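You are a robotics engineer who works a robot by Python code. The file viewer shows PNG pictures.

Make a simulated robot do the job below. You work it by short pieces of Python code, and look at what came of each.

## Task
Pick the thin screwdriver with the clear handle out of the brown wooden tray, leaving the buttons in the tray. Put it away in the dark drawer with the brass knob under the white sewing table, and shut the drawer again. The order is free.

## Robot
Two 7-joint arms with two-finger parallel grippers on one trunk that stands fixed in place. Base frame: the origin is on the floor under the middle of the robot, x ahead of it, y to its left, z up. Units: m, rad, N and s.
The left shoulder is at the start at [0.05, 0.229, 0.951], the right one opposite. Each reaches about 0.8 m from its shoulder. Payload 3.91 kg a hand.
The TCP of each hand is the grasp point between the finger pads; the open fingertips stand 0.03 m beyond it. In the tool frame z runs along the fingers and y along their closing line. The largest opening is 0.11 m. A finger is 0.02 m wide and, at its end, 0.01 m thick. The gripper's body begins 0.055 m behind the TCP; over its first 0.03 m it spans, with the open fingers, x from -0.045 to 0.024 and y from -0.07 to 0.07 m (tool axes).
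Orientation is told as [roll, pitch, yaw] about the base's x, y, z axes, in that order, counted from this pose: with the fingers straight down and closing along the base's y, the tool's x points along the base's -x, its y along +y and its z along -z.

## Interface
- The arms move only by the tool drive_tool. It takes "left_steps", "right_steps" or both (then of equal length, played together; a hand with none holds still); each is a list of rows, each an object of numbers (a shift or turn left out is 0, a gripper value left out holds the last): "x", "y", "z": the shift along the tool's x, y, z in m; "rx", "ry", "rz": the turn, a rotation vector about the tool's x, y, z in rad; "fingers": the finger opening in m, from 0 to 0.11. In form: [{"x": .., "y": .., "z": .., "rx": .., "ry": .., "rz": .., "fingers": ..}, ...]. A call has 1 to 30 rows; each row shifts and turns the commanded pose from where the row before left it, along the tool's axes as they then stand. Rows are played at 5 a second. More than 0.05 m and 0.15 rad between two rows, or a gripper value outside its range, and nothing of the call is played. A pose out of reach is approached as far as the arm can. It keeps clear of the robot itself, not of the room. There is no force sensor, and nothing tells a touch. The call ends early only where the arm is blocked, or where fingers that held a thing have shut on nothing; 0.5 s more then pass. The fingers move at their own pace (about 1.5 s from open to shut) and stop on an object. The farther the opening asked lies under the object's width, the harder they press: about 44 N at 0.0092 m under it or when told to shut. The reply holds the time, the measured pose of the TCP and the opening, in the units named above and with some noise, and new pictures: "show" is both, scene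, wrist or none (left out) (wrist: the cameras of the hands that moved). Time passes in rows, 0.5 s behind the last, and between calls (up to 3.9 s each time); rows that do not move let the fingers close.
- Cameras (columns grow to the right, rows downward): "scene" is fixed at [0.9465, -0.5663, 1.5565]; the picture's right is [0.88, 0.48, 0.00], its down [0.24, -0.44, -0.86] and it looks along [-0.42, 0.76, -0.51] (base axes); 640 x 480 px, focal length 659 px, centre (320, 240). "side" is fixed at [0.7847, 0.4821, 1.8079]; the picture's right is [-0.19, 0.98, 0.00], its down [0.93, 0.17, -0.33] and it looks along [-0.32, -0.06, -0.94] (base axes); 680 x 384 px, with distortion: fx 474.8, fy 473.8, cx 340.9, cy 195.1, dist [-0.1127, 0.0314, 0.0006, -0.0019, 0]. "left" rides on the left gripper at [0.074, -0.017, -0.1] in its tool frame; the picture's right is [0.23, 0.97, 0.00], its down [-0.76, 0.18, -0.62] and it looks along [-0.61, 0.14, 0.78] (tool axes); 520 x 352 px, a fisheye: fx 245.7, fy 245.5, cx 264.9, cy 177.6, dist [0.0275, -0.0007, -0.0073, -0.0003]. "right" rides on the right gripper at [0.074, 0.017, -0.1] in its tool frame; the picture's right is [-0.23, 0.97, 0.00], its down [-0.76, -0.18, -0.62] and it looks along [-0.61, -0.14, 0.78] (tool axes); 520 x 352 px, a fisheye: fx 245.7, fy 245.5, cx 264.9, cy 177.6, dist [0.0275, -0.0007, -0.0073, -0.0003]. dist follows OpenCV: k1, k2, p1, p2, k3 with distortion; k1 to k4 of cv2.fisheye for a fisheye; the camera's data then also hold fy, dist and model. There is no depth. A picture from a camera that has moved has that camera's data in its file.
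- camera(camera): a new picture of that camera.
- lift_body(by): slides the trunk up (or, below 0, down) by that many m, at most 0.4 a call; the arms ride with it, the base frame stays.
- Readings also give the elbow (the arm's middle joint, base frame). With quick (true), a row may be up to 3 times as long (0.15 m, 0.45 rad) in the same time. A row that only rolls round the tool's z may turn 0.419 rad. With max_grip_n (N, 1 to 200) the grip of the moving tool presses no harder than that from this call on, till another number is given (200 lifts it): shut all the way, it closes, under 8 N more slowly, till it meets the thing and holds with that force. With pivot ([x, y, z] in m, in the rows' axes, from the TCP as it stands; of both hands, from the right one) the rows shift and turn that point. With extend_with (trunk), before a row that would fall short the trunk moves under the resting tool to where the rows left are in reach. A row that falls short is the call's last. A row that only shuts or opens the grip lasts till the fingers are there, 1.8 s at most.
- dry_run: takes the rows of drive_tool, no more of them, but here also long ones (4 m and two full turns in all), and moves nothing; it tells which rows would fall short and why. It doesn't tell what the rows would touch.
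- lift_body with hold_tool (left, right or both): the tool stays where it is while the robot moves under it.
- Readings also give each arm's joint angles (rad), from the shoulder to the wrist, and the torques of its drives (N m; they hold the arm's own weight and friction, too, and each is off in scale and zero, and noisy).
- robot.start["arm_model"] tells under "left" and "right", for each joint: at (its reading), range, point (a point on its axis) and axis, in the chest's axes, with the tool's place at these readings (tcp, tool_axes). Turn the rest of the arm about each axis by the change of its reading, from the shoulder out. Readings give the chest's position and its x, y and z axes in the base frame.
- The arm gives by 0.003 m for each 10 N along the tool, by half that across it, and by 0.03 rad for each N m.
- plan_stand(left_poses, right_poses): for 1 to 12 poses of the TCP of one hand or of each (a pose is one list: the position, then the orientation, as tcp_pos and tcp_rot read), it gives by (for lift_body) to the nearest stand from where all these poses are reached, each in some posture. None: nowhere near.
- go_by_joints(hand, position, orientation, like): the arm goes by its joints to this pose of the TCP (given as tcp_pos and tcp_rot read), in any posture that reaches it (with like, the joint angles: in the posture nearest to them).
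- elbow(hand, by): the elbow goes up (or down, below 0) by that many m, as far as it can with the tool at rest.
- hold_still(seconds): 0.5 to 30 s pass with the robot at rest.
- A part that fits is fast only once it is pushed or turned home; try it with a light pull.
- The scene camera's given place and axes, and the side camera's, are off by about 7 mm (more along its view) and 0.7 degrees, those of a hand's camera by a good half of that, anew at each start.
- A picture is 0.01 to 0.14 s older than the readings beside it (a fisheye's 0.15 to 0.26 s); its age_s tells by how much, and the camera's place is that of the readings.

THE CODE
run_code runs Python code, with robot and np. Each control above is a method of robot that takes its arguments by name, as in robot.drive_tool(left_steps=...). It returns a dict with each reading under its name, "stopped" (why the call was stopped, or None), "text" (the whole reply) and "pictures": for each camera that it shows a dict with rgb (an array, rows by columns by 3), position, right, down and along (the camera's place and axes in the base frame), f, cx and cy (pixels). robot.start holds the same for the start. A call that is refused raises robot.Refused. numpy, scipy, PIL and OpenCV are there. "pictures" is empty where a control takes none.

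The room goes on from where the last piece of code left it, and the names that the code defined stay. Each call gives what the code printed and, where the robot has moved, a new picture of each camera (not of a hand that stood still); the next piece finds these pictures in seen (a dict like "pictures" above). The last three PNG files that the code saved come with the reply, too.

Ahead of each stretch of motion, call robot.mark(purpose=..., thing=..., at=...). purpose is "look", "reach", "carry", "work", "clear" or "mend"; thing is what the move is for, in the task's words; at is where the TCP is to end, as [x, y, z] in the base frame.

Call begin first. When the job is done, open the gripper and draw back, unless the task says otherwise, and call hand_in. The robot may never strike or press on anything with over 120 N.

Request:
begin()

```text
The code runs in /workdir/runs/start0.
t: 0.0
left_tcp_pos: [0.3146, 0.4419, 1.0628]
left_tcp_rot: [0.0, -0.001, 0.002]
left_opening: 0.1099
left_joint angles: [0.147, 2.173, 0.298, 1.595, 2.229, -1.944, 0.202]
left_joint torques: [4.55, 9.43, 4.46, -2.68, -0.03, -0.02, -0.06]
left_elbow: [0.0447, 0.4817, 1.1331]
right_tcp_pos: [0.3494, 0.045, 1.0027]
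right_tcp_rot: [0.003, 0.0, 0.0]
right_opening: 0.1103
right_joint angles: [1.969, 0.073, -1.229, 1.508, -1.169, 1.937, -1.56]
right_joint torques: [12.33, 1.82, 5.11, -1.92, 0.04, 0.08, 0.1]
right_elbow: [0.3351, -0.2333, 1.0787]
trunk travel left (down, up): [-0.171, 0.332]
chest position: [-0.0006, 0.0005, 0.9508]
chest axes: [[1.0, 0.0, 0.0], [0.0, 1.0, 0.0], [0.0, 0.0, 1.0]]
at 0 s; pictures: scene, right, left, side
```

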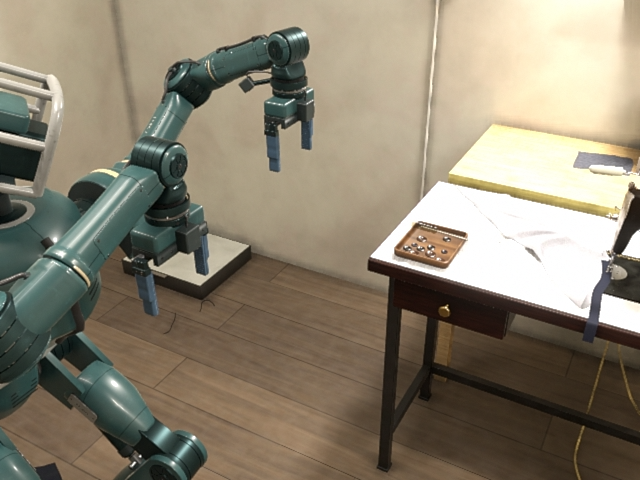

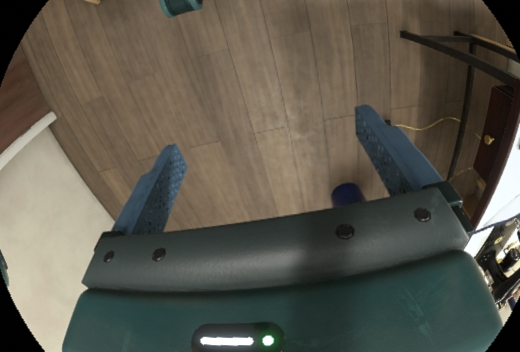

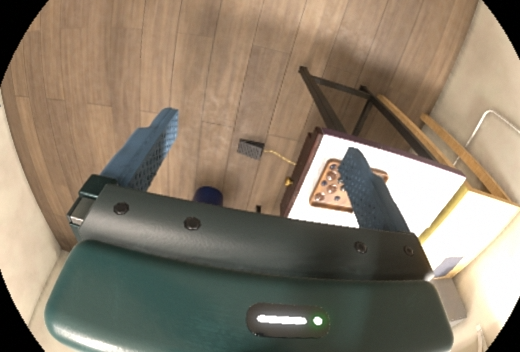

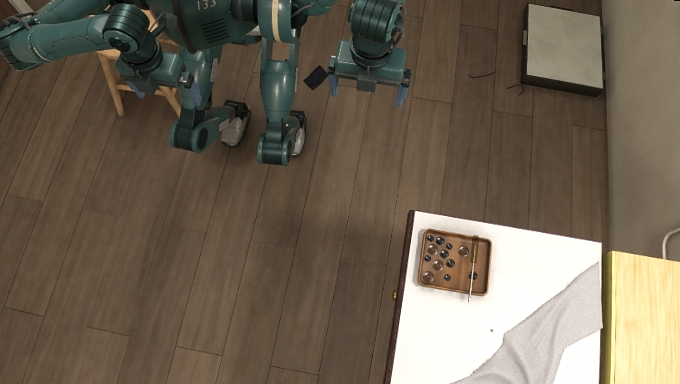

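```python
import numpy as np, cv2
from PIL import Image
S=robot.start
print(S.keys())
for k,v in S['pictures'].items():
    print(k,{a:(b if a!='rgb' else b.shape) for a,b in v.items()})
print(S['arm_model'])
def crop(p,box,scale,name):
    im=Image.fromarray(p['rgb'] if isinstance(p,dict) else p).crop(box)
    im=im.resize((int(im.width*scale),int(im.height*scale)),Image.BICUBIC); im.save(name)
P=S['pictures']
crop(P['scene'],(350,170,550,350),5,'a.png')
crop(P['side'],(380,195,520,325),7,'b.png')
crop(P['left'],(260,100,440,240),6,'c.png')
```

```text
dict_keys(['stopped', 'text', 't', 'left_tcp_pos', 'left_tcp_rot', 'left_opening', 'left_joint angles', 'left_joint torques', 'left_elbow', 'right_tcp_pos', 'right_tcp_rot', 'right_opening', 'right_joint angles', 'right_joint torques', 'right_elbow', 'trunk travel left (down, up)', 'chest position', 'chest axes', 'pictures', 'arm_model'])
scene {'position': array([ 0.9465, -0.5663,  1.5565]), 'right': array([0.8755, 0.4833, 0.    ]), 'down': array([ 0.2445, -0.4429, -0.8626]), 'along': array([-0.4169,  0.7552, -0.5058]), 'f': 659.4, 'cx': 320.0, 'cy': 240.0, 'age_s': 0.033, 'rgb': (480, 640, 3)}
right {'position': array([0.2763, 0.0622, 1.1028]), 'right': array([ 2.269e-01,  9.739e-01, -5.000e-04]), 'down': array([ 0.7606, -0.1769,  0.6246]), 'along': array([ 0.6082, -0.1421, -0.7809]), 'f': 245.7, 'cx': 264.9, 'cy': 177.6, 'fy': 245.5, 'dist': array([ 0.0275, -0.0007, -0.0073, -0.0003]), 'model': 'fisheye', 'age_s': 0.198, 'rgb': (352, 520, 3)}
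left {'position': array([0.2408, 0.4243, 1.1636]), 'right': array([-0.2283,  0.9737, -0.0012]), 'down': array([0.762 , 0.1795, 0.6222]), 'along': array([ 0.606 ,  0.1411, -0.7829]), 'f': 245.7, 'cx': 264.9, 'cy': 177.6, 'fy': 245.5, 'dist': array([ 0.0275, -0.0007, -0.0073, -0.0003]), 'model': 'fisheye', 'age_s': 0.234, 'rgb': (352, 520, 3)}
side {'position': array([0.7847, 0.4821, 1.8079]), 'right': array([-0.1853,  0.9827,  0.    ]), 'down': array([ 0.9275,  0.1749, -0.3304]), 'along': array([-0.3246, -0.0612, -0.9439]), 'f': 474.8, 'cx': 340.9, 'cy': 195.1, 'fy': 473.8, 'dist': array([-0.1127,  0.0314,  0.0006, -0.0019,  0.    ]), 'model': 'radial', 'age_s': 0.03, 'rgb': (384, 680, 3)}
{'left': {'at': [0.14678, 2.17259, 0.29775, 1.5961, 2.22861, -1.94342, 0.20316], 'range': [[-1.15192, 2.96706], [-0.40143, 2.56563], [-2.56563, 2.56563], [0.03491, 2.51327], [-2.86234, 2.86234], [-2.00713, 2.00713], [-3.00197, 3.00197]], 'point': [[0.05, 0.1646, 0.0], [0.05, 0.229, 0.0], [0.0423, 0.3057, 0.0521], [0.0425, 0.4812, 0.1812], [0.1289, 0.4797, 0.2276], [0.315, 0.4416, 0.302], [0.315, 0.4416, 0.247]], 'axis': [[0.0, -1.0, 0.0], [0.9892, 0.0, 0.1462], [0.0828, -0.8243, -0.56], [0.4054, 0.5412, -0.7367], [-0.9122, 0.1868, -0.3647], [-0.2006, -0.9797, -0.0002], [-0.0007, 0.0, 1.0]], 'slides': [False, False, False, False, False, False, False], 'tcp': [0.3151, 0.4416, 0.112], 'tool_axes': [[-1.0, -0.0013, -0.0007], [-0.0013, 1.0, 0.0], [0.0007, 0.0, -1.0]]}, 'right': {'at': [1.9696, 0.07278, -1.22924, 1.50744, -1.16885, 1.93714, -1.56067], 'range': [[-1.15192, 2.96706], [-0.40143, 2.56563], [-2.56563, 2.56563], [0.03491, 2.51327], [-2.86234, 2.86234], [-2.00713, 2.00713], [-3.00197, 3.00197]], 'point': [[0.05, -0.1646, 0.0], [0.05, -0.229, 0.0], [0.1355, -0.2358, 0.036], [0.3336,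 -0.2327, 0.1268], [0.3512, -0.1458, 0.1685], [0.3494, 0.0446, 0.2418], [0.3494, 0.0447, 0.1868]], 'axis': [[0.0, -1.0, 0.0], [0.3883, 0.0, -0.9215], [0.9191, -0.0726, 0.3873], [-0.3883, -0.3341, 0.8588], [-0.0087, 0.9332, 0.3591], [-1.0, -0.0092, -0.0001], [0.0001, 0.001, -1.0]], 'slides': [False, False, False, False, False, False, False], 'tcp': [0.3494, 0.0448, 0.0518], 'tool_axes': [[-1.0, 0.0008, -0.0001], [0.0008, 1.0, 0.001], [0.0001, 0.001, -1.0]]}}
at 0 s; pictures: a.png, b.png, c.png
```

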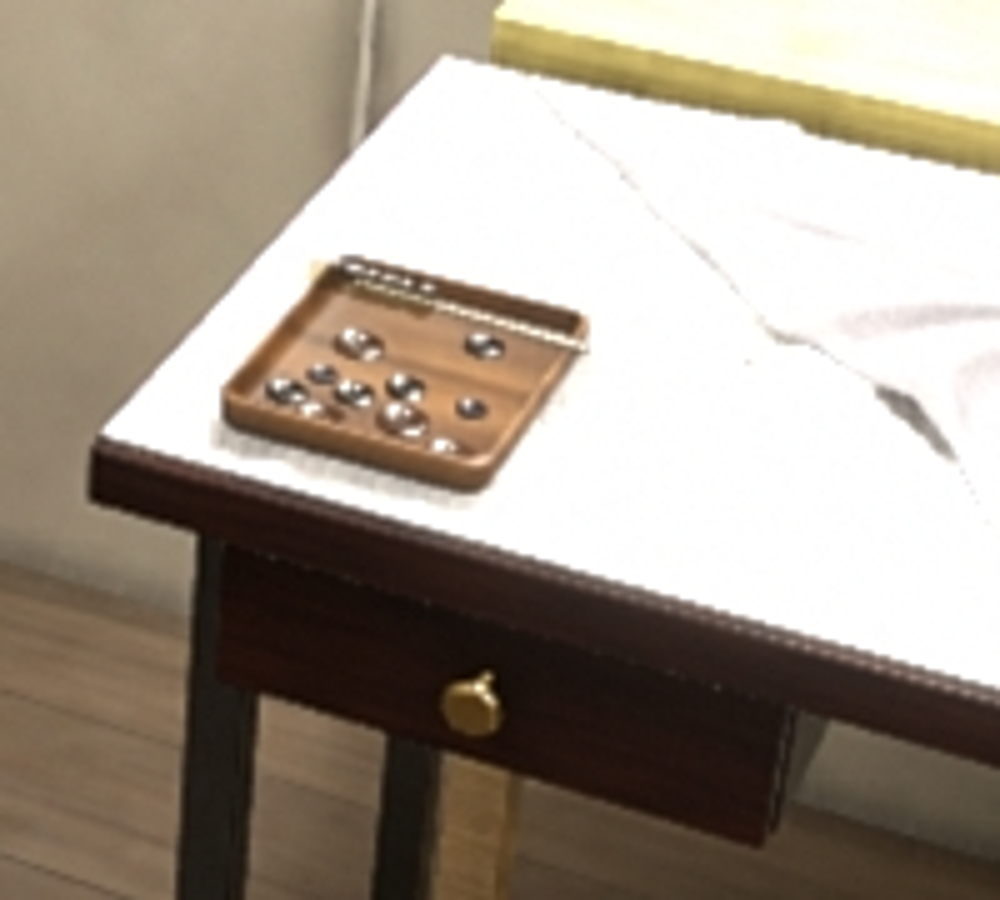

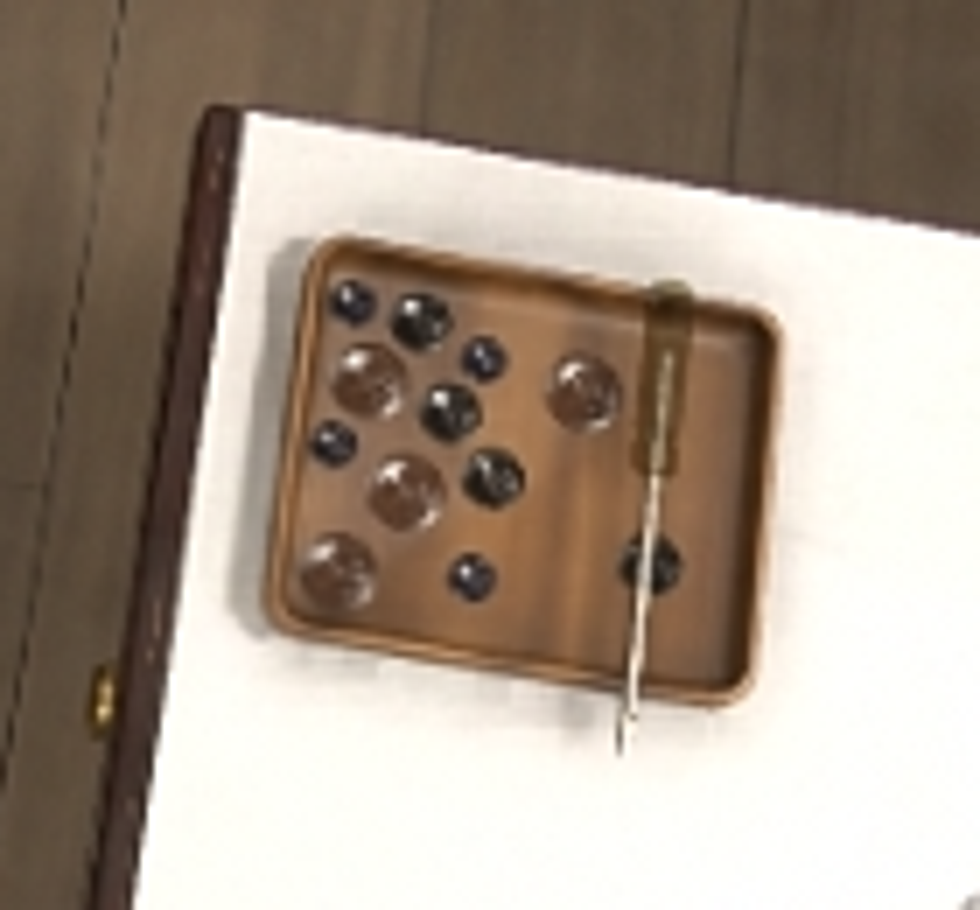

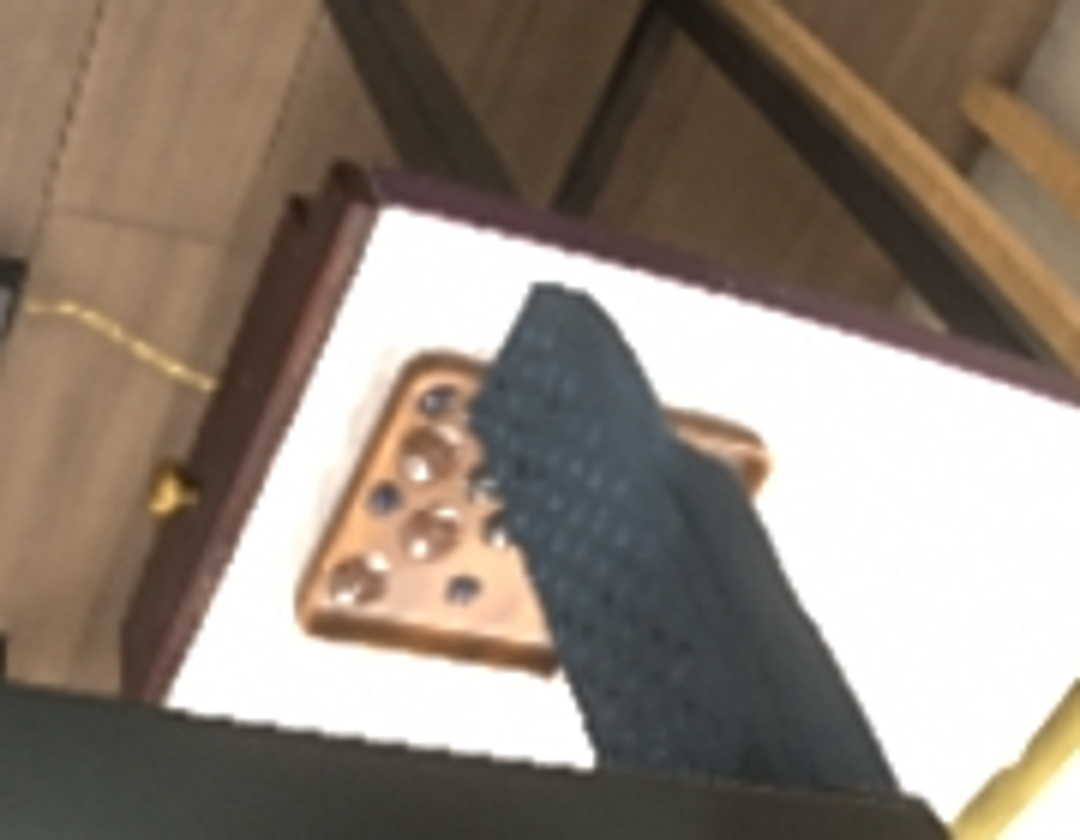

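```python
from scipy.spatial.transform import Rotation as Rot
from scipy.optimize import least_squares
def camR(p): return np.stack([p['right'],p['down'],p['along']],1)
def Kof(p): return np.array([[p['f'],0,p['cx']],[0,p.get('fy',p['f']),p['cy']],[0,0,1.]])
def ray(p,uv):
    uv=np.array(uv,float).reshape(1,1,2); K=Kof(p)
    m=p.get('model')
    if m=='fisheye': n=cv2.fisheye.undistortPoints(uv,K,np.array(p['dist'],float)).ravel()
    elif m=='radial': n=cv2.undistortPoints(uv,K,np.array(p['dist'],float)).ravel()
    else: n=(uv.ravel()-K[:2,2])/np.diag(K)[:2]
    d=camR(p)@np.array([n[0],n[1],1]); return np.array(p['position']),d/np.linalg.norm(d)
def proj(p,X):
    X=np.atleast_2d(np.array(X,float)); c=(X-p['position'])@camR(p); K=Kof(p); m=p.get('model')
    if m=='fisheye':
        r=np.hypot(c[:,0],c[:,1]); th=np.arctan2(r,c[:,2]); k=p['dist']
        td=th*(1+k[0]*th**2+k[1]*th**4+k[2]*th**6+k[3]*th**8); n=c[:,:2]*(td/np.maximum(r,1e-9))[:,None]
    else:
        n=c[:,:2]/c[:,2:]
        if m=='radial':
            k1,k2,p1,p2,k3=p['dist']; x,y=n.T; r2=x*x+y*y; g=1+k1*r2+k2*r2**2+k3*r2**3
            n=np.stack([x*g+2*p1*x*y+p2*(r2+2*x*x),y*g+p1*(r2+2*y*y)+2*p2*x*y],1)
    return n*np.diag(K)[:2]+K[:2,2]
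def tri(obs):
    A=np.zeros((3,3));b=np.zeros(3)
    for p,uv in obs:
        o,d=ray(p,uv);M=np.eye(3)-np.outer(d,d);A+=M;b+=M@o
    X=np.linalg.solve(A,b)
    return X,[np.round(proj(p,X)[0]-uv,1) for p,uv in obs]
def onplane(p,uv,ax,val):
    o,d=ray(p,uv); return o+d*(val-o[ax])/d[ax]
np.set_printoptions(precision=4,suppress=True)
def uc(box,s,x,y): return np.array([box[0]+x/s-0.5,box[1]+y/s-0.5])
sc=lambda x,y:(P['scene'],uc((350,170),5,x,y))
sd=lambda x,y:(P['side'],uc((380,195),7,x,y))
lf=lambda x,y:(P['left'],uc((260,100),6,x,y))
print('corner',tri([sc(100,435),sd(245,112),lf(383,207)]))
print('knob',tri([sc(471,707),sd(102,702),lf(168,490),(P['right'],(487,139))]))
print('knob',tri([sc(471,707),sd(102,702)]))
print('btn',tri([sc(471,407),sd(471,577),lf(463,589)]))
print('btn big',tri([sc(359,344),sd(585,393)]))
print('btn under',tri([sc(485,346),sd(651,565)]))
print('tip',tri([sc(592,351),sd(619,755)]))
print('butt',tri([sc(312,268),sd(672,282)]))
print('far corner',tri([sc(445,56),(P['side'],(601,242)),(P['left'],(465,176))]))
crop(P['right'],(420,60,520,240),6,'c.png')
crop(P['scene'],(400,210,480,255),12,'a.png')
```

```text
corner (array([0.4305, 0.5866, 0.7677]), [array([-2.7,  2.9]), array([-0.6, -0.9]), array([3.1, 4.8])])
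knob (array([0.6164, 0.5776, 0.6832]), [array([-3.2,  4.9]), array([-0.1, -1.2]), array([2.5, 2.2]), array([1.2, 2.2])])
knob (array([0.622 , 0.577 , 0.6992]), [array([-0.1, -0.1]), array([0. , 0.2])])
btn (array([0.5727, 0.677 , 0.7736]), [array([-2.7,  3.8]), array([-0.9, -0.4]), array([3.2, 4.3])])
btn big (array([0.512 , 0.7059, 0.7852]), [array([-0.4, -0.2]), array([0. , 0.5])])
btn under (array([0.5634, 0.7326, 0.7852]), [array([-0.6, -0.2]), array([0. , 0.7])])
tip (array([0.6209, 0.7243, 0.8014]), [array([1.7, 0.4]), array([-0.1, -1.9])])
butt (array([0.4786, 0.7245, 0.808 ]), [array([-0.7, -0.3]), array([0. , 0.8])])
far corner (array([0.4312, 1.0284, 0.7671]), [array([-2.6,  4.4]), array([-1.2,  1.1]), array([4. , 4.2])])
at 0 s; pictures: c.png, a.png
```

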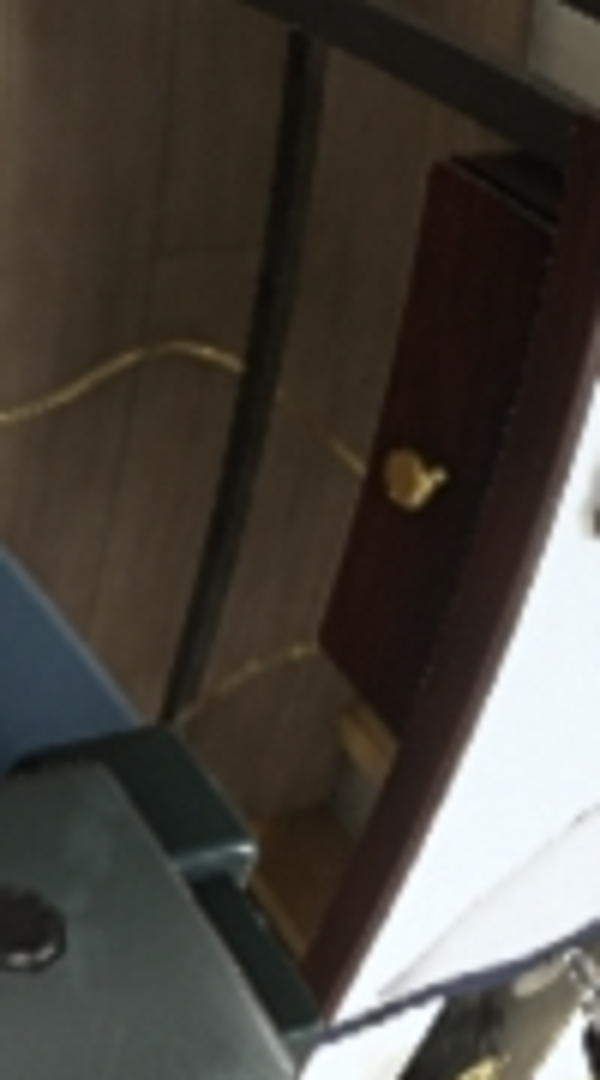

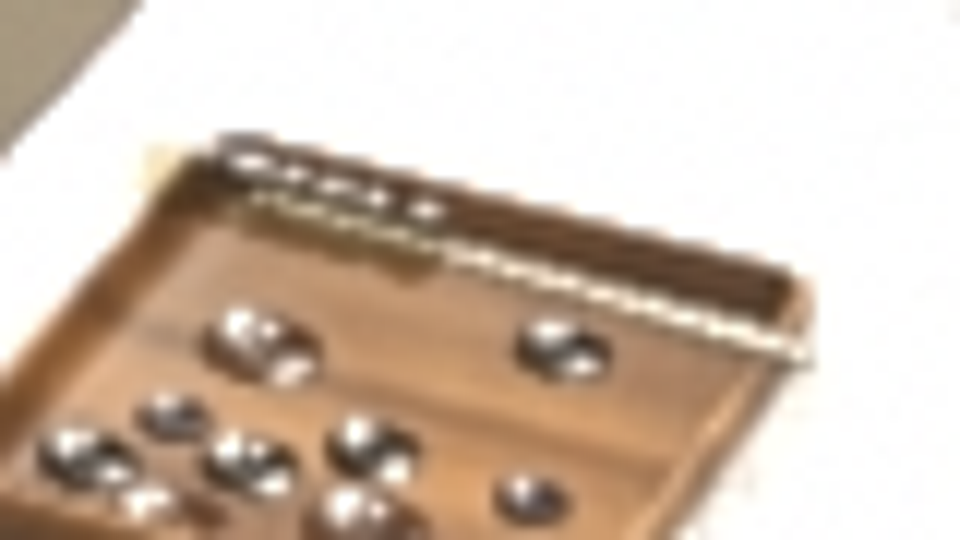

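```python
def snap(cam,n=4):
    ps=[robot.camera(camera=cam) for _ in range(n)]
    p=dict(ps[-1]['pictures'][cam])
    p['rgb']=np.mean([q['pictures'][cam]['rgb'].astype(float) for q in ps],0).round().astype(np.uint8)
    for k in ['position','right','down','along']: p[k]=np.mean([q['pictures'][cam][k] for q in ps],0)
    p['cam']=cam; p['r']={k:v for k,v in ps[-1].items() if k!='pictures'}
    return p
A0={c:snap(c) for c in ['scene','side','left','right']}
print(A0['left']['r'])
crop(A0['scene'],(235,70,335,180),9,'a.png')
crop(A0['scene'],(120,215,230,325),9,'b.png')
crop(A0['side'],(295,30,425,120),8,'c.png')
for h in ['left','right']:
    t=np.array(S[h+'_tcp_pos'])
    for c in ['scene','side']:
        print(h,c,[ (sx,sy,proj(A0[c],t+[sx*.01,sy,-.03])[0].round(1).tolist()) for sx in(1,-1) for sy in (-.065,-.055,.055,.065)])
```

```text
{'stopped': None, 'text': 'taken', 'taken': ''}
left scene [(1, -0.065, [272.7, 177.0]), (1, -0.055, [275.6, 175.1]), (1, 0.055, [304.8, 154.9]), (1, 0.065, [307.3, 153.2]), (-1, -0.065, [263.8, 174.9]), (-1, -0.055, [266.7, 172.9]), (-1, 0.055, [296.2, 153.0]), (-1, 0.065, [298.7, 151.4])]
left side [(1, -0.065, [331.2, 94.7]), (1, -0.055, [336.4, 95.6]), (1, 0.055, [394.4, 105.2]), (1, 0.065, [399.7, 106.1]), (-1, -0.065, [333.2, 85.8]), (-1, -0.055, [338.4, 86.6]), (-1, 0.055, [395.9, 96.1]), (-1, 0.065, [401.1, 97.0])]
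right scene [(1, -0.065, [147.0, 321.7]), (1, -0.055, [151.6, 318.1]), (1, 0.055, [198.7, 281.0]), (1, 0.065, [202.6, 278.0]), (-1, -0.065, [136.5, 317.7]), (-1, -0.055, [141.2, 314.1]), (-1, 0.055, [188.6, 277.7]), (-1, 0.065, [192.6, 274.6])]
right side [(1, -0.065, [139.8, 95.4]), (1, -0.055, [144.3, 96.1]), (1, 0.055, [194.5, 104.0]), (1, 0.065, [199.2, 104.7]), (-1, -0.065, [143.0, 87.2]), (-1, -0.055, [147.4, 87.9]), (-1, 0.055, [197.4, 95.5]), (-1, 0.065, [202.0, 96.3])]
at 0 s; pictures: a.png, b.png, c.png
```

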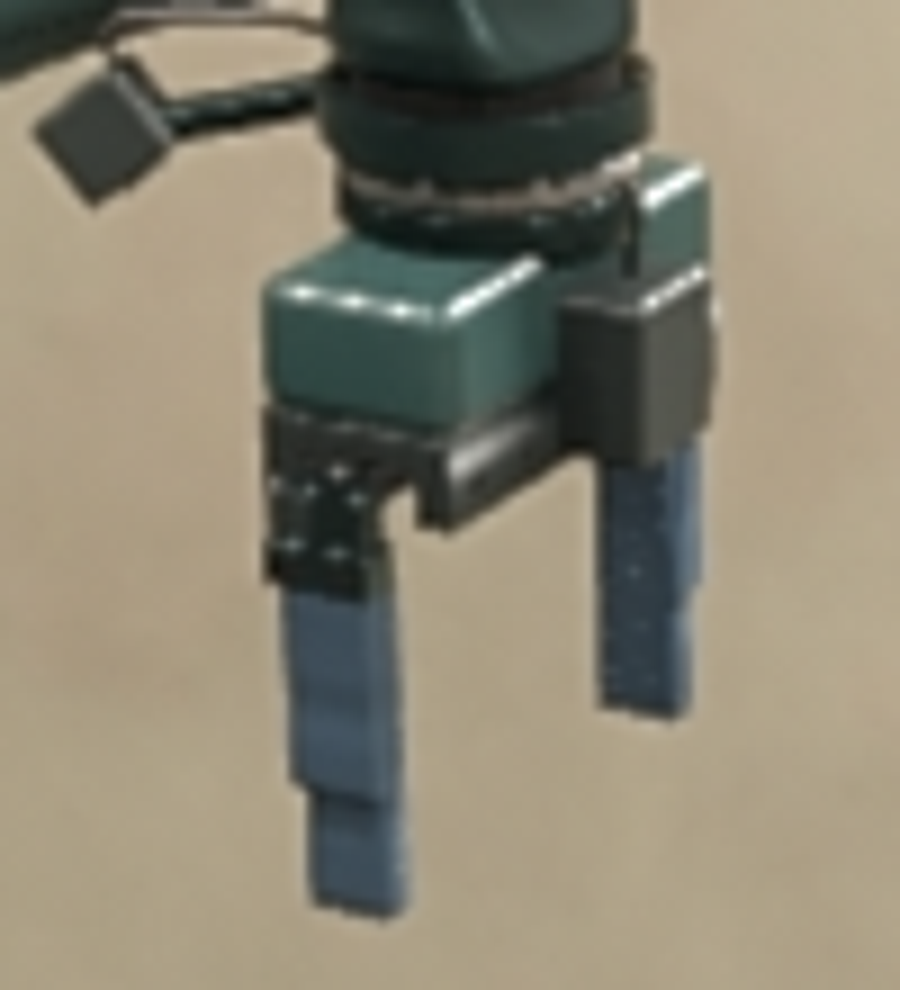

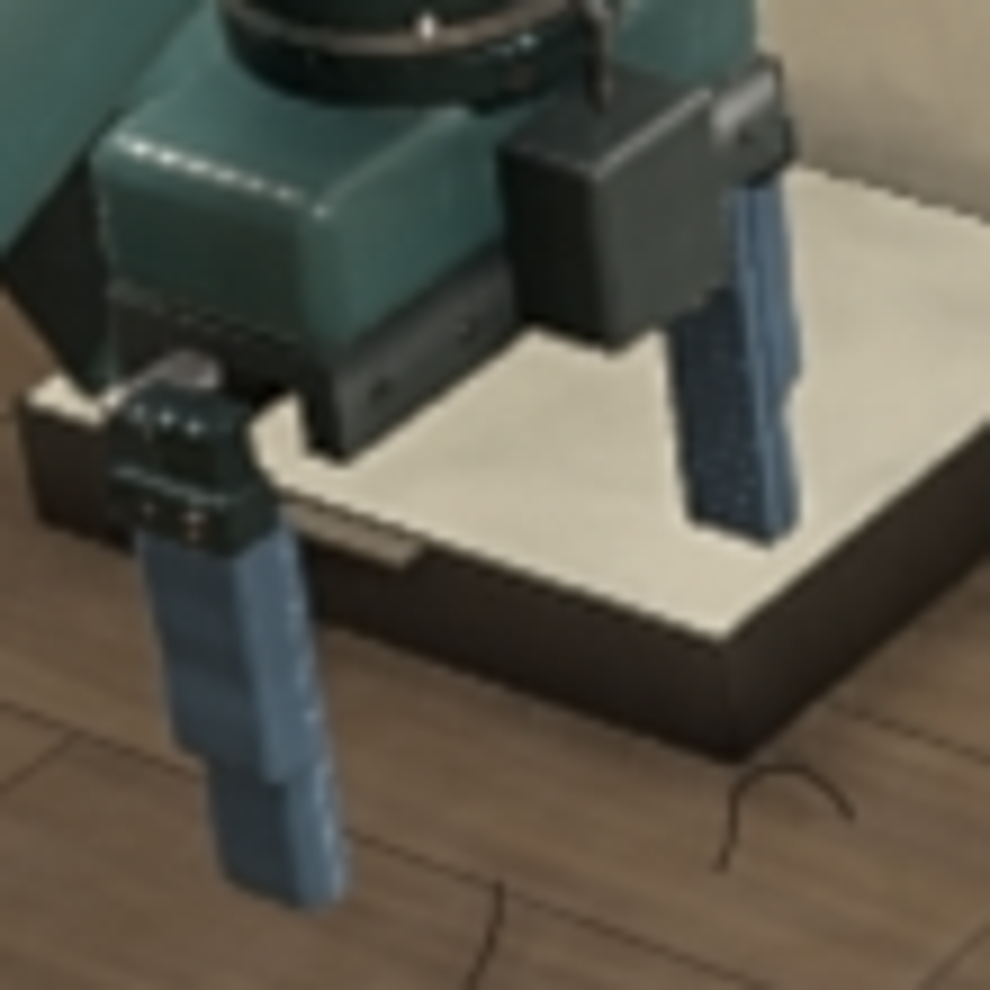

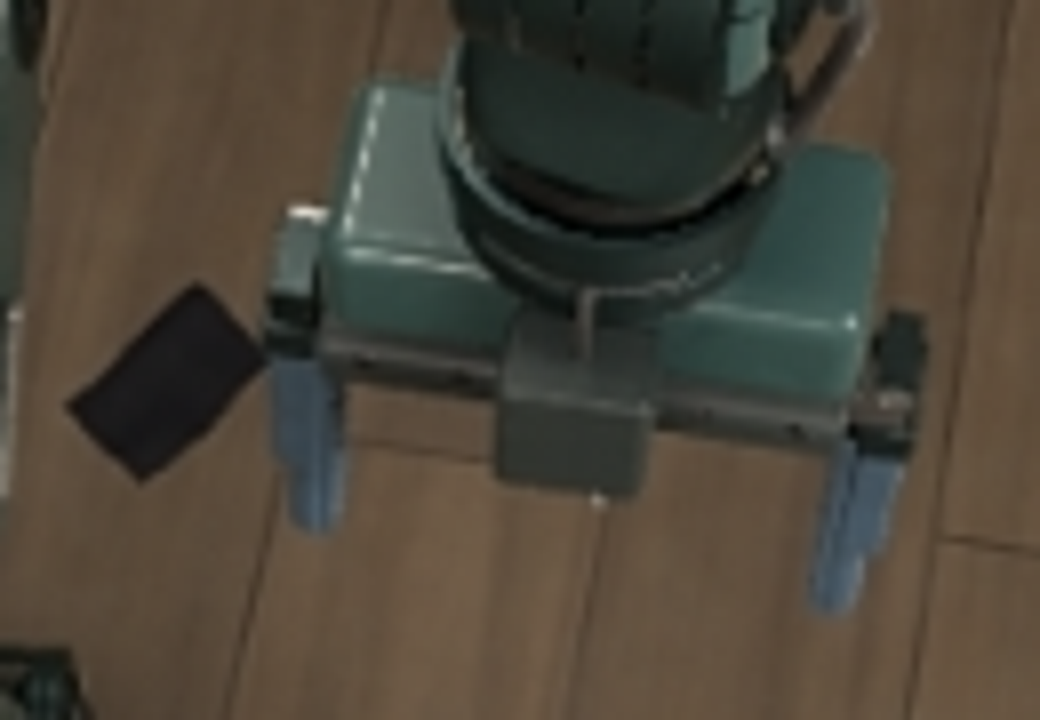

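```python
from PIL import ImageDraw
R0=np.diag([-1.,1,-1])
def Rof(rpy): return Rot.from_euler('xyz',rpy).as_matrix()@R0
def rpyof(R): return Rot.from_matrix(R@R0).as_euler('xyz')
def view(p,box,s,name,pts=None,lines=None,gamma=1.0):
    a=p['rgb']
    if gamma!=1: a=(255*(a/255.)**gamma).astype(np.uint8)
    im=Image.fromarray(a).crop(box); im=im.resize((int(im.width*s),int(im.height*s)),Image.BICUBIC); d=ImageDraw.Draw(im)
    f=lambda X:(proj(p,X)+0.5-np.array(box[:2]))*s
    if pts is not None:
        for u,v in f(pts): d.ellipse((u-3,v-3,u+3,v+3),outline='red')
    if lines is not None:
        for L in lines:
            L=np.array(L,float); Q=np.concatenate([np.linspace(L[i],L[i+1],10) for i in range(len(L)-1)])
            d.line([tuple(x) for x in f(Q)],fill='lime',width=1)
    im.save(name)
def tips(t,R,o): return np.array([t+R@np.array([sx*.01,sy*(o/2+e),.03]) for sy in(-1,1) for sx in (1,-1) for e in(0,.01)])
TL=(np.array(S['left_tcp_pos']),Rof(S['left_tcp_rot']));TR=(np.array(S['right_tcp_pos']),Rof(S['right_tcp_rot']))
view(A0['left'],(130,50,480,230),4,'a.png',tips(*TL,.11))
view(A0['right'],(150,10,520,240),4,'b.png',tips(*TR,.11),gamma=.7)
view(A0['scene'],(350,240,540,480),5,'c.png',gamma=.6)
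```

```text
at 0 s; pictures: a.png, b.png, c.png
```

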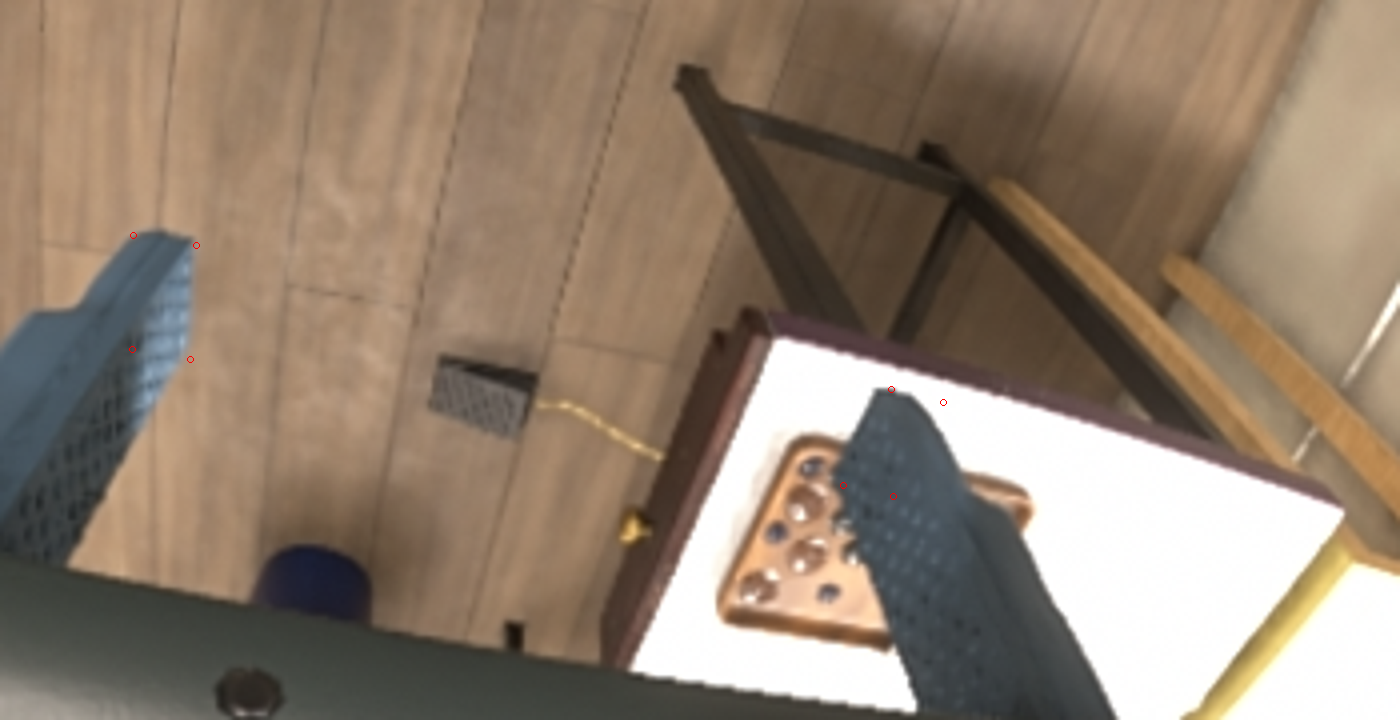

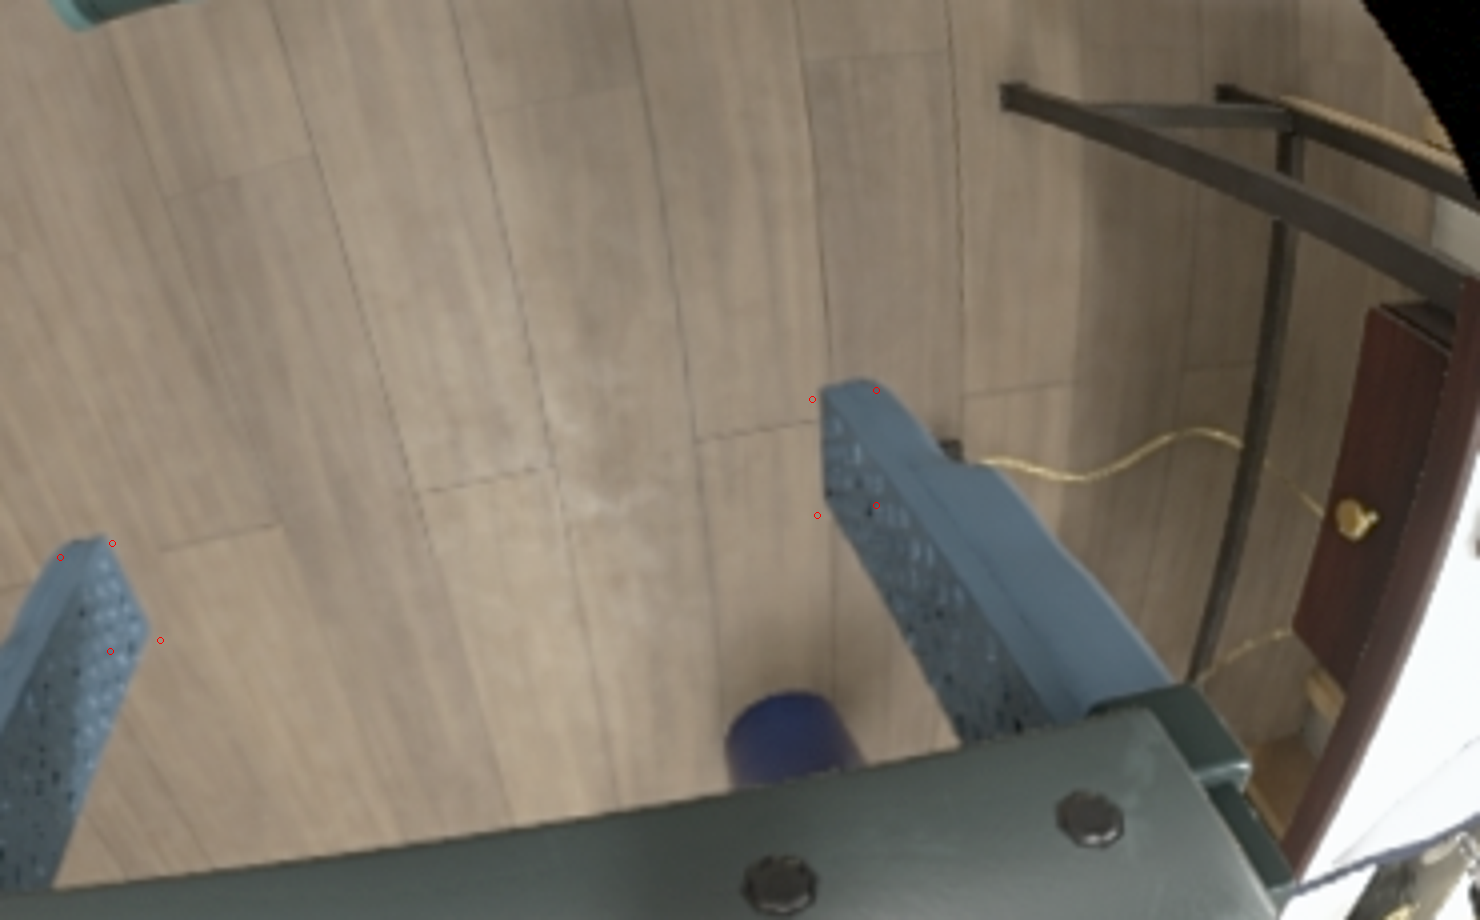

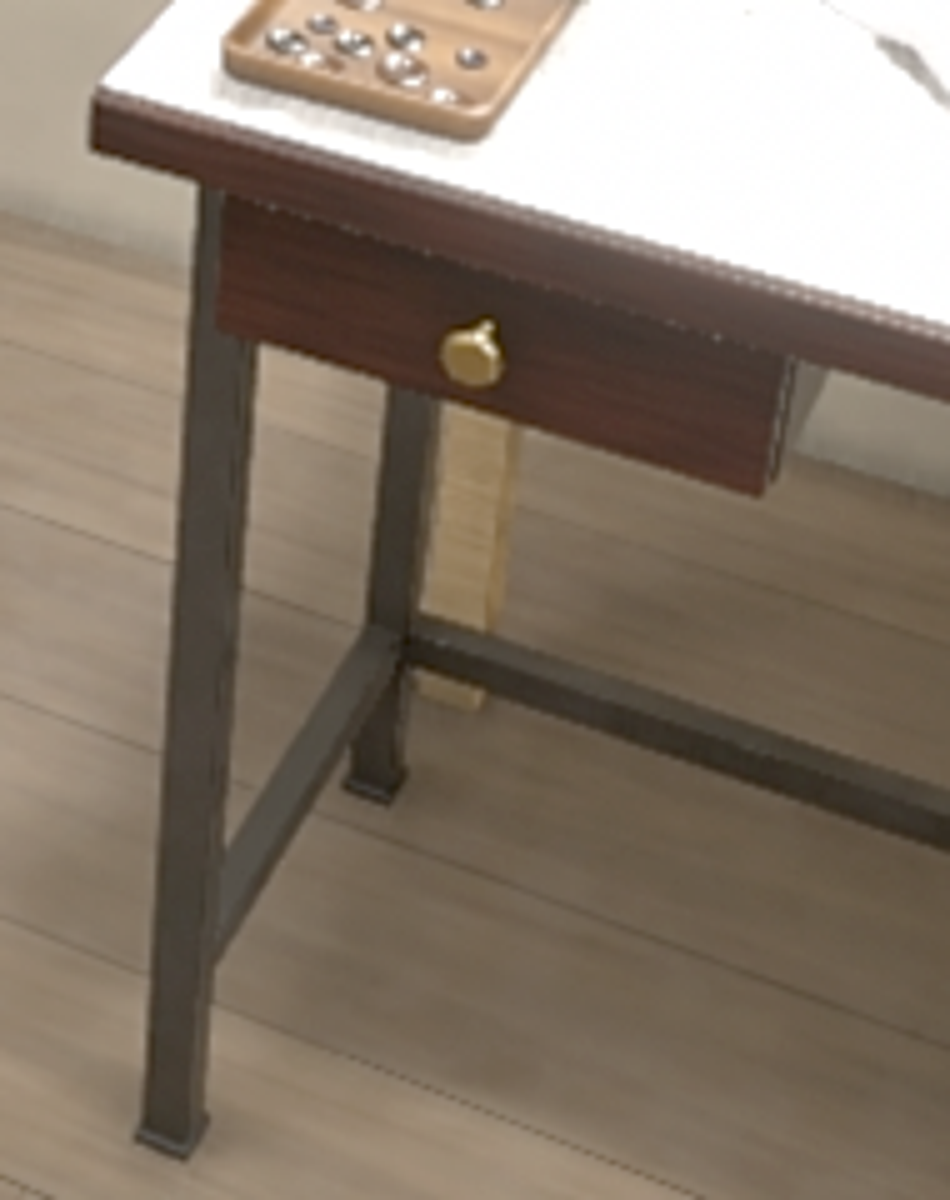

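```python
OBS=[]   # (picture, name, uv, sigma)
KN=[]    # known tool points (picture, (t,R), tool point, uv)
def ob(p,box,s,sig=0.6,**k):
    for n,xy in k.items(): OBS.append((p,n,uc(box,s,*xy),sig))
def kn(p,box,s,T,L,sig=0.7):
    for X,xy in L: KN.append((p,T[0]+T[1]@np.array(X),uc(box,s,*xy),sig))
w=.0093;g=.0553
kn(A0['scene'],(235,70),9,TL,[((0,-.064,.03),(350,912)),((w,g,.03),(602,707)),((-w,g,.03),(678,719))])
kn(A0['scene'],(120,215),9,TR,[((0,-.064,.03),(265,895)),((w,g,.03),(692,520)),((-w,g,.03),(772,548))])
kn(A0['side'],(295,30),8,TL,[((-w,-.059,.03),(315,533)),((-w,.059,.03),(832,615))])
kn(A0['left'],(130,50),4,TL,[((w,-g,.03),(193,239)),((-w,-g,.03),(187,345)),((w,g,.03),(878,390)),((-w,g,.03),(832,478))],1.3)
kn(A0['right'],(150,10),4,TR,[((w,-g,.03),(104,535)),((-w,-g,.03),(150,625)),((w,g,.03),(822,390)),((-w,g,.03),(826,500))],1.3)
ob(A0['scene'],(350,240),5,f_a=(135,1142),f_b=(187,1162),f_c=(343,793),dl=(217,331),dr=(762,496),knob=(472,355))
ob(A0['left'],(130,50),4,f_a=(681,65),f_b=(673,87),f_c=(925,143),f_j1=(290,287),f_j2=(553,342),f_j3=(672,362),dl=(715,331),knob=(631,527),c1=(774,338),c2=(1343,511),b1=(828,593),b2=(812,467),b3=(806,556),b4=(758,588))
ob(A0['right'],(150,10),4,f_a=(1001,84),f_b=(1003,111),f_c=(1217,85),f_j1=(697,441),f_j2=(965,398),f_j3=(1078,383),dl=(1369,313),dr=(1293,630),knob=(1353,520))
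ob(A0['scene'],(350,170),5,c1=(102,434),c2=(445,56),b1=(471,407),b3=(404,418),b5=(359,344),b6=(485,346),tip=(592,351),butt=(312,268))
ob(A0['side'],(380,195),7,c1=(245,112),b1=(471,577),b2=(353,302),b3=(406,492),b4=(337,573),b5=(585,393),b6=(651,565),knob=(104,702),butt=(672,282))
ob(A0['side'],(380,195),7,sig=3,tip=(619,755))
OBS.append((A0['side'],'c2',np.array([601,242.]),1.))
CAMS=['scene','side','left','right']
CORR={c:np.zeros(6) for c in CAMS}
def cor(p,c=None):
    c=CORR[p['cam']] if c is None else c
    q=dict(p);R=camR(p); q['position']=p['position']+R@c[:3]; R2=R@Rot.from_rotvec(c[3:]).as_matrix()
    q['right'],q['down'],q['along']=R2.T; return q
def bundle(verbose=True):
    global PT
    names=sorted({o[1] for o in OBS}); names=[n for n in names if sum(o[1]==n for o in OBS)>1]
    X0=np.array([tri([(cor(o[0]),o[2]) for o in OBS if o[1]==n])[0] for n in names])
    def res(x,show=False):
        C={c:x[6*i:6*i+6] for i,c in enumerate(CAMS)}; X=dict(zip(names,x[24:].reshape(-1,3))); r=[]; cache={}
        def cp(p):
            if id(p) not in cache: cache[id(p)]=cor(p,C[p['cam']])
            return cache[id(p)]
        for c in CAMS:
            k=1 if c in('scene','side') else .55
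            r+=list(C[c]/(k*np.array([.004,.004,.007,.008,.008,.008])))
        for p,n,uv,s in OBS:
            if n in X:
                e=proj(cp(p),X[n])[0]-uv; r+=list(e/s)
                if show and np.abs(e).max()>1.2: print('  res',p['cam'],n,e.round(1))
        for p,Y,uv,s in KN:
            e=proj(cp(p),Y)[0]-uv; r+=list(e/s)
            if show and np.abs(e).max()>1.2: print('  res kn',p['cam'],e.round(1))
        for n in names:
            if n.startswith('f_'): r.append(X[n][2]/.002)
        r+=[(X['c1'][2]-X['c2'][2])/.001,(X['dl'][2]-X['dr'][2])/.001]
        return np.array(r)
    s=least_squares(res,np.r_[np.concatenate([CORR[c] for c in CAMS]),X0.ravel()],loss='soft_l1',f_scale=2,x_scale=.01)
    res(s.x,verbose)
    for i,c in enumerate(CAMS): CORR[c]=s.x[6*i:6*i+6]
    PT=dict(zip(names,s.x[24:].reshape(-1,3)))
    sg=np.sqrt(np.diag(np.linalg.inv(s.jac.T@s.jac)))[24:].reshape(-1,3)
    if verbose:
        print(CORR)
        for n,e in zip(names,sg): print(n,PT[n],e)
bundle()
```

```text
res side tip [-0.1 -4.7]
{'scene': array([-0.0021, -0.0009, -0.0048, -0.0095, -0.0065,  0.0046]), 'side': array([-0.0007, -0.0011,  0.0076,  0.0031, -0.0012,  0.0056]), 'left': array([ 0.0001,  0.002 , -0.0029,  0.0019,  0.0085, -0.0038]), 'right': array([ 0.0002,  0.001 ,  0.0031, -0.0028,  0.0004, -0.0037])}
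b1 [0.5682 0.6752 0.7659] [0.0014 0.0017 0.0019]
b2 [0.4864 0.6276 0.7675] [0.0015 0.0016 0.0025]
b3 [0.545  0.6512 0.7661] [0.0014 0.0017 0.0019]
b4 [0.5741 0.6332 0.7648] [0.0016 0.0017 0.0025]
b5 [0.5026 0.705  0.7654] [0.0017 0.0022 0.0025]
b6 [0.5547 0.7317 0.7652] [0.0017 0.0023 0.0026]
butt [0.4687 0.7242 0.7881] [0.0017 0.0022 0.0025]
c1 [0.4259 0.5849 0.759 ] [0.0012 0.0013 0.0017]
c2 [0.4259 1.0278 0.7592] [0.0019 0.0032 0.0019]
dl [0.4864 0.5943 0.6363] [0.0015 0.0019 0.0019]
dr [0.742  0.5962 0.6363] [0.0018 0.0027 0.002 ]
f_a [0.4452 0.6466 0.0003] [0.003  0.0032 0.0019]
f_b [0.477  0.6472 0.0003] [0.003  0.0032 0.0019]
f_c [ 0.4455  0.9717 -0.0001] [0.0032 0.004  0.0019]
f_j1 [ 0.8463  0.2311 -0.0002] [0.0042 0.0036 0.002 ]
f_j2 [0.847  0.5922 0.    ] [0.0044 0.0038 0.002 ]
f_j3 [0.8419 0.7606 0.0003] [0.0044 0.0044 0.002 ]
knob [0.6135 0.5748 0.68  ] [0.0015 0.0017 0.0018]
tip [0.6083 0.7224 0.7824] [0.0027 0.0077 0.0051]
at 0 s; pictures: none, as the robot has not moved
```

```python
sdc=cor(A0['side']);scc=cor(A0['scene'])
for n,xy,z in [('tray1',(313,232),.78),('tray2',(787,306),.78),('tray3',(748,712),.78),('tray4',(262,630),.78),('hend',(655,474),.787),('hl',(645,340),.787),('hr',(692,345),.787),('tip',(619,757),.782),('wall',(757,400),.78),('b5 edge',(624,396),.766),('edge',(205,107),.76),('edge2',(88,905),.76),('k1',(108,670),.68),('k2',(98,735),.68),('kf',(91,700),.68)]:
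    print(n,onplane(sdc,uc((380,195),7,*xy),2,z))
for n,xy,y in [('kl',(441,352),.575),('kr',(503,360),.575),('stem',(487,327),.595),('dtop',(716,338),.595),('tbot',(92,150),.576),('ttop',(94,100),.576)]:
    print(n,onplane(scc,uc((350,240),5,*xy),1,y))
M=S['arm_model']['left']; AT=np.array(M['at']);RG=np.array(M['range']);JP=np.array(M['point']);JA=np.array(M['axis'])
def fk(q,chest=np.array([0,0,.951])):
    R=np.eye(3);t=np.zeros(3);pts=[]
    for i in range(7):
        pts.append(R@JP[i]+t+chest)
        Ri=Rot.from_rotvec(JA[i]*(q[i]-AT[i])).as_matrix(); t=t+R@(JP[i]-Ri@JP[i]); R=R@Ri
    return R@np.array(M['tcp'])+t+chest,R@np.array(M['tool_axes']).T,np.array(pts)
for q4 in [.035,.2,.3,.4,.5,.6,.8,1.0]:
    q=AT.copy();q[3]=q4;p=fk(q)[2];print(q4,np.linalg.norm(p[5]-p[1]))
print(fk(np.zeros(7)))
```

```text
tray1 [0.4696 0.6099 0.78  ]
tray2 [0.4671 0.7637 0.78  ]
tray3 [0.5982 0.7626 0.78  ]
tray4 [0.5987 0.6106 0.78  ]
hend [0.5306 0.7248 0.787 ]
hl [0.4882 0.7175 0.787 ]
hr [0.4873 0.7326 0.787 ]
tip [0.6189 0.7238 0.782 ]
wall [0.4995 0.7566 0.78  ]
b5 edge [0.5018 0.7175 0.766 ]
edge [0.4273 0.5718 0.76  ]
edge2 [0.6882 0.572  0.76  ]
k1 [0.6032 0.5739 0.68  ]
k2 [0.6253 0.5739 0.68  ]
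kf [0.6141 0.5698 0.68  ]
kl [0.5993 0.575  0.6771]
kr [0.6273 0.575  0.6828]
stem [0.6129 0.595  0.6825]
dtop [0.7123 0.595  0.7119]
tbot [0.4266 0.576  0.7289]
ttop [0.4267 0.576  0.756 ]
0.035 0.6106257409973963
0.2 0.6109665062008034
0.3 0.6091499117174276
0.4 0.6058112087367554
0.5 0.60095874886218
0.6 0.5946046705586526
0.8 0.5774589572981638
1.0 0.554545541503082
(array([0.0499, 0.2291, 0.151 ]), array([[-1.    , -0.0001, -0.    ],
       [-0.0001,  1.    , -0.0001],
       [ 0.    , -0.0001, -1.    ]]), array([[0.05  , 0.1646, 0.951 ],
       [0.05  , 0.229 , 0.951 ],
       [0.05  , 0.229 , 0.858 ],
       [0.07  , 0.2291, 0.641 ],
       [0.0499, 0.229 , 0.545 ],
       [0.0499, 0.2291, 0.341 ],
       [0.0499, 0.2291, 0.286 ]]))
at 0 s; pictures: none, as the robot has not moved
```

```python
from scipy.spatial.transform import Slerp
from math import comb
CMD=[np.array([.315,.4417,1.0628]),Rof([0,0,0.001]),0.11]
def torows(poses,start=None):
    t,R,o=start or CMD; rows=[]
    for t2,R2,o2 in poses:
        d=R.T@(t2-t); r=Rot.from_matrix(R.T@R2).as_rotvec()
        row=dict(zip(['x','y','z','rx','ry','rz'],map(float,np.r_[d,r])))
        if o2 is not None: row['fingers']=float(o2)
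        rows.append(row); t,R=t2,R2
    return rows
def Rzy(z,y):
    z=np.array(z,float);z/=np.linalg.norm(z);y=np.array(y,float);y-=z*(y@z);y/=np.linalg.norm(y);return np.stack([np.cross(y,z),y,z],1)
rad=np.radians
def Rknob(a,b): a,b=rad(a),rad(b); return Rzy([np.sin(a)*np.cos(b),np.cos(a),-np.sin(a)*np.sin(b)],[np.sin(b),0,np.cos(b)])
def Rsd(th,ph): th,ph=rad(th),rad(ph); return Rzy([np.sin(th),np.cos(th)*np.sin(ph),-np.cos(th)*np.cos(ph)],[0,np.cos(ph),np.sin(ph)])
KNOB=np.array([.614,.575,.68]); H=np.array([.51,.725,.787])
RK=Rknob(25,0); tk=KNOB-.018*RK[:,2]
for th,ph in [(20,15),(25,10),(20,10),(30,5),(15,15),(35,0)]:
    RS=Rsd(th,ph); ts=H-.021*RS[:,2]; RP=Rsd(th,0); RC=Rsd(20,65)
    chain=[(tk-.06*RK[:,2],RK,.05),(tk,RK,None),(tk+[0,-.2,0],RK,None),(tk+[0,-.2,0]-.04*RK[:,2],RK,None),(np.array([.55,.38,.84]),Rsd(22,55),None),(ts-.06*RS[:,2],RS,None),(ts,RS,None),(ts-.06*RS[:,2],RS,None),(np.array([.58,.48,.85]),RP,None),(np.array([.58,.48,.675]),RP,None),(np.array([.58,.48,.79]),RP,None),(np.array([.59,.32,.77]),RC,None),(np.array([.60,.32,.69]),RC,None),(np.array([.604,.545,.692]),RC,None)]
    r=robot.dry_run(left_steps=torows(chain)); print(th,ph,np.linalg.norm(ts-.19*RS[:,2]-[.05,.229,.951]),r['text'])
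print(r.keys())
```

```text
20 15 0.5906902293034159 left hand would fall short: row 1, 2, 3, 4, 5, 12, 13, 14 (row 1: joint 1, 2 at its end (1 is at the shoulder); short by 0.083 m and 0.279 rad; another posture of the arm reaches the last pose; with extend_with the robot looks for a place from which the rows are in reach)
25 10 0.5935337049055484 left hand would fall short: row 1, 2, 3, 4, 5, 12, 13, 14 (row 1: joint 1, 2 at its end (1 is at the shoulder); short by 0.083 m and 0.279 rad; another posture of the arm reaches the last pose; with extend_with the robot looks for a place from which the rows are in reach)
20 10 0.6036879515956404 left hand would fall short: row 1, 2, 3, 4, 5, 12, 13, 14 (row 1: joint 1, 2 at its end (1 is at the shoulder); short by 0.083 m and 0.279 rad; another posture of the arm reaches the last pose; with extend_with the robot looks for a place from which the rows are in reach)
30 5 0.5970481632789661 left hand would fall short: row 1, 2, 3, 4, 5, 12, 13, 14 (row 1: joint 1, 2 at its end (1 is at the shoulder); short by 0.083 m and 0.279 rad; another posture of the arm reaches the last pose; with extend_with the robot looks for a place from which the rows are in reach)
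15 15 0.6015738557252485 left hand would fall short: row 1, 2, 3, 4, 5, 12, 13, 14 (row 1: joint 1, 2 at its end (1 is at the shoulder); short by 0.083 m and 0.279 rad; another posture of the arm reaches the last pose; with extend_with the robot looks for a place from which the rows are in reach)
35 0 0.6008314801126705 left hand would fall short: row 1, 2, 3, 4, 5, 12, 13, 14 (row 1: joint 1, 2 at its end (1 is at the shoulder); short by 0.083 m and 0.279 rad; another posture of the arm reaches the last pose; with extend_with the robot looks for a place from which the rows are in reach)
dict_keys(['stopped', 'text', 'left hand would fall short', 'pictures'])
at 0 s; pictures: scene, side
```

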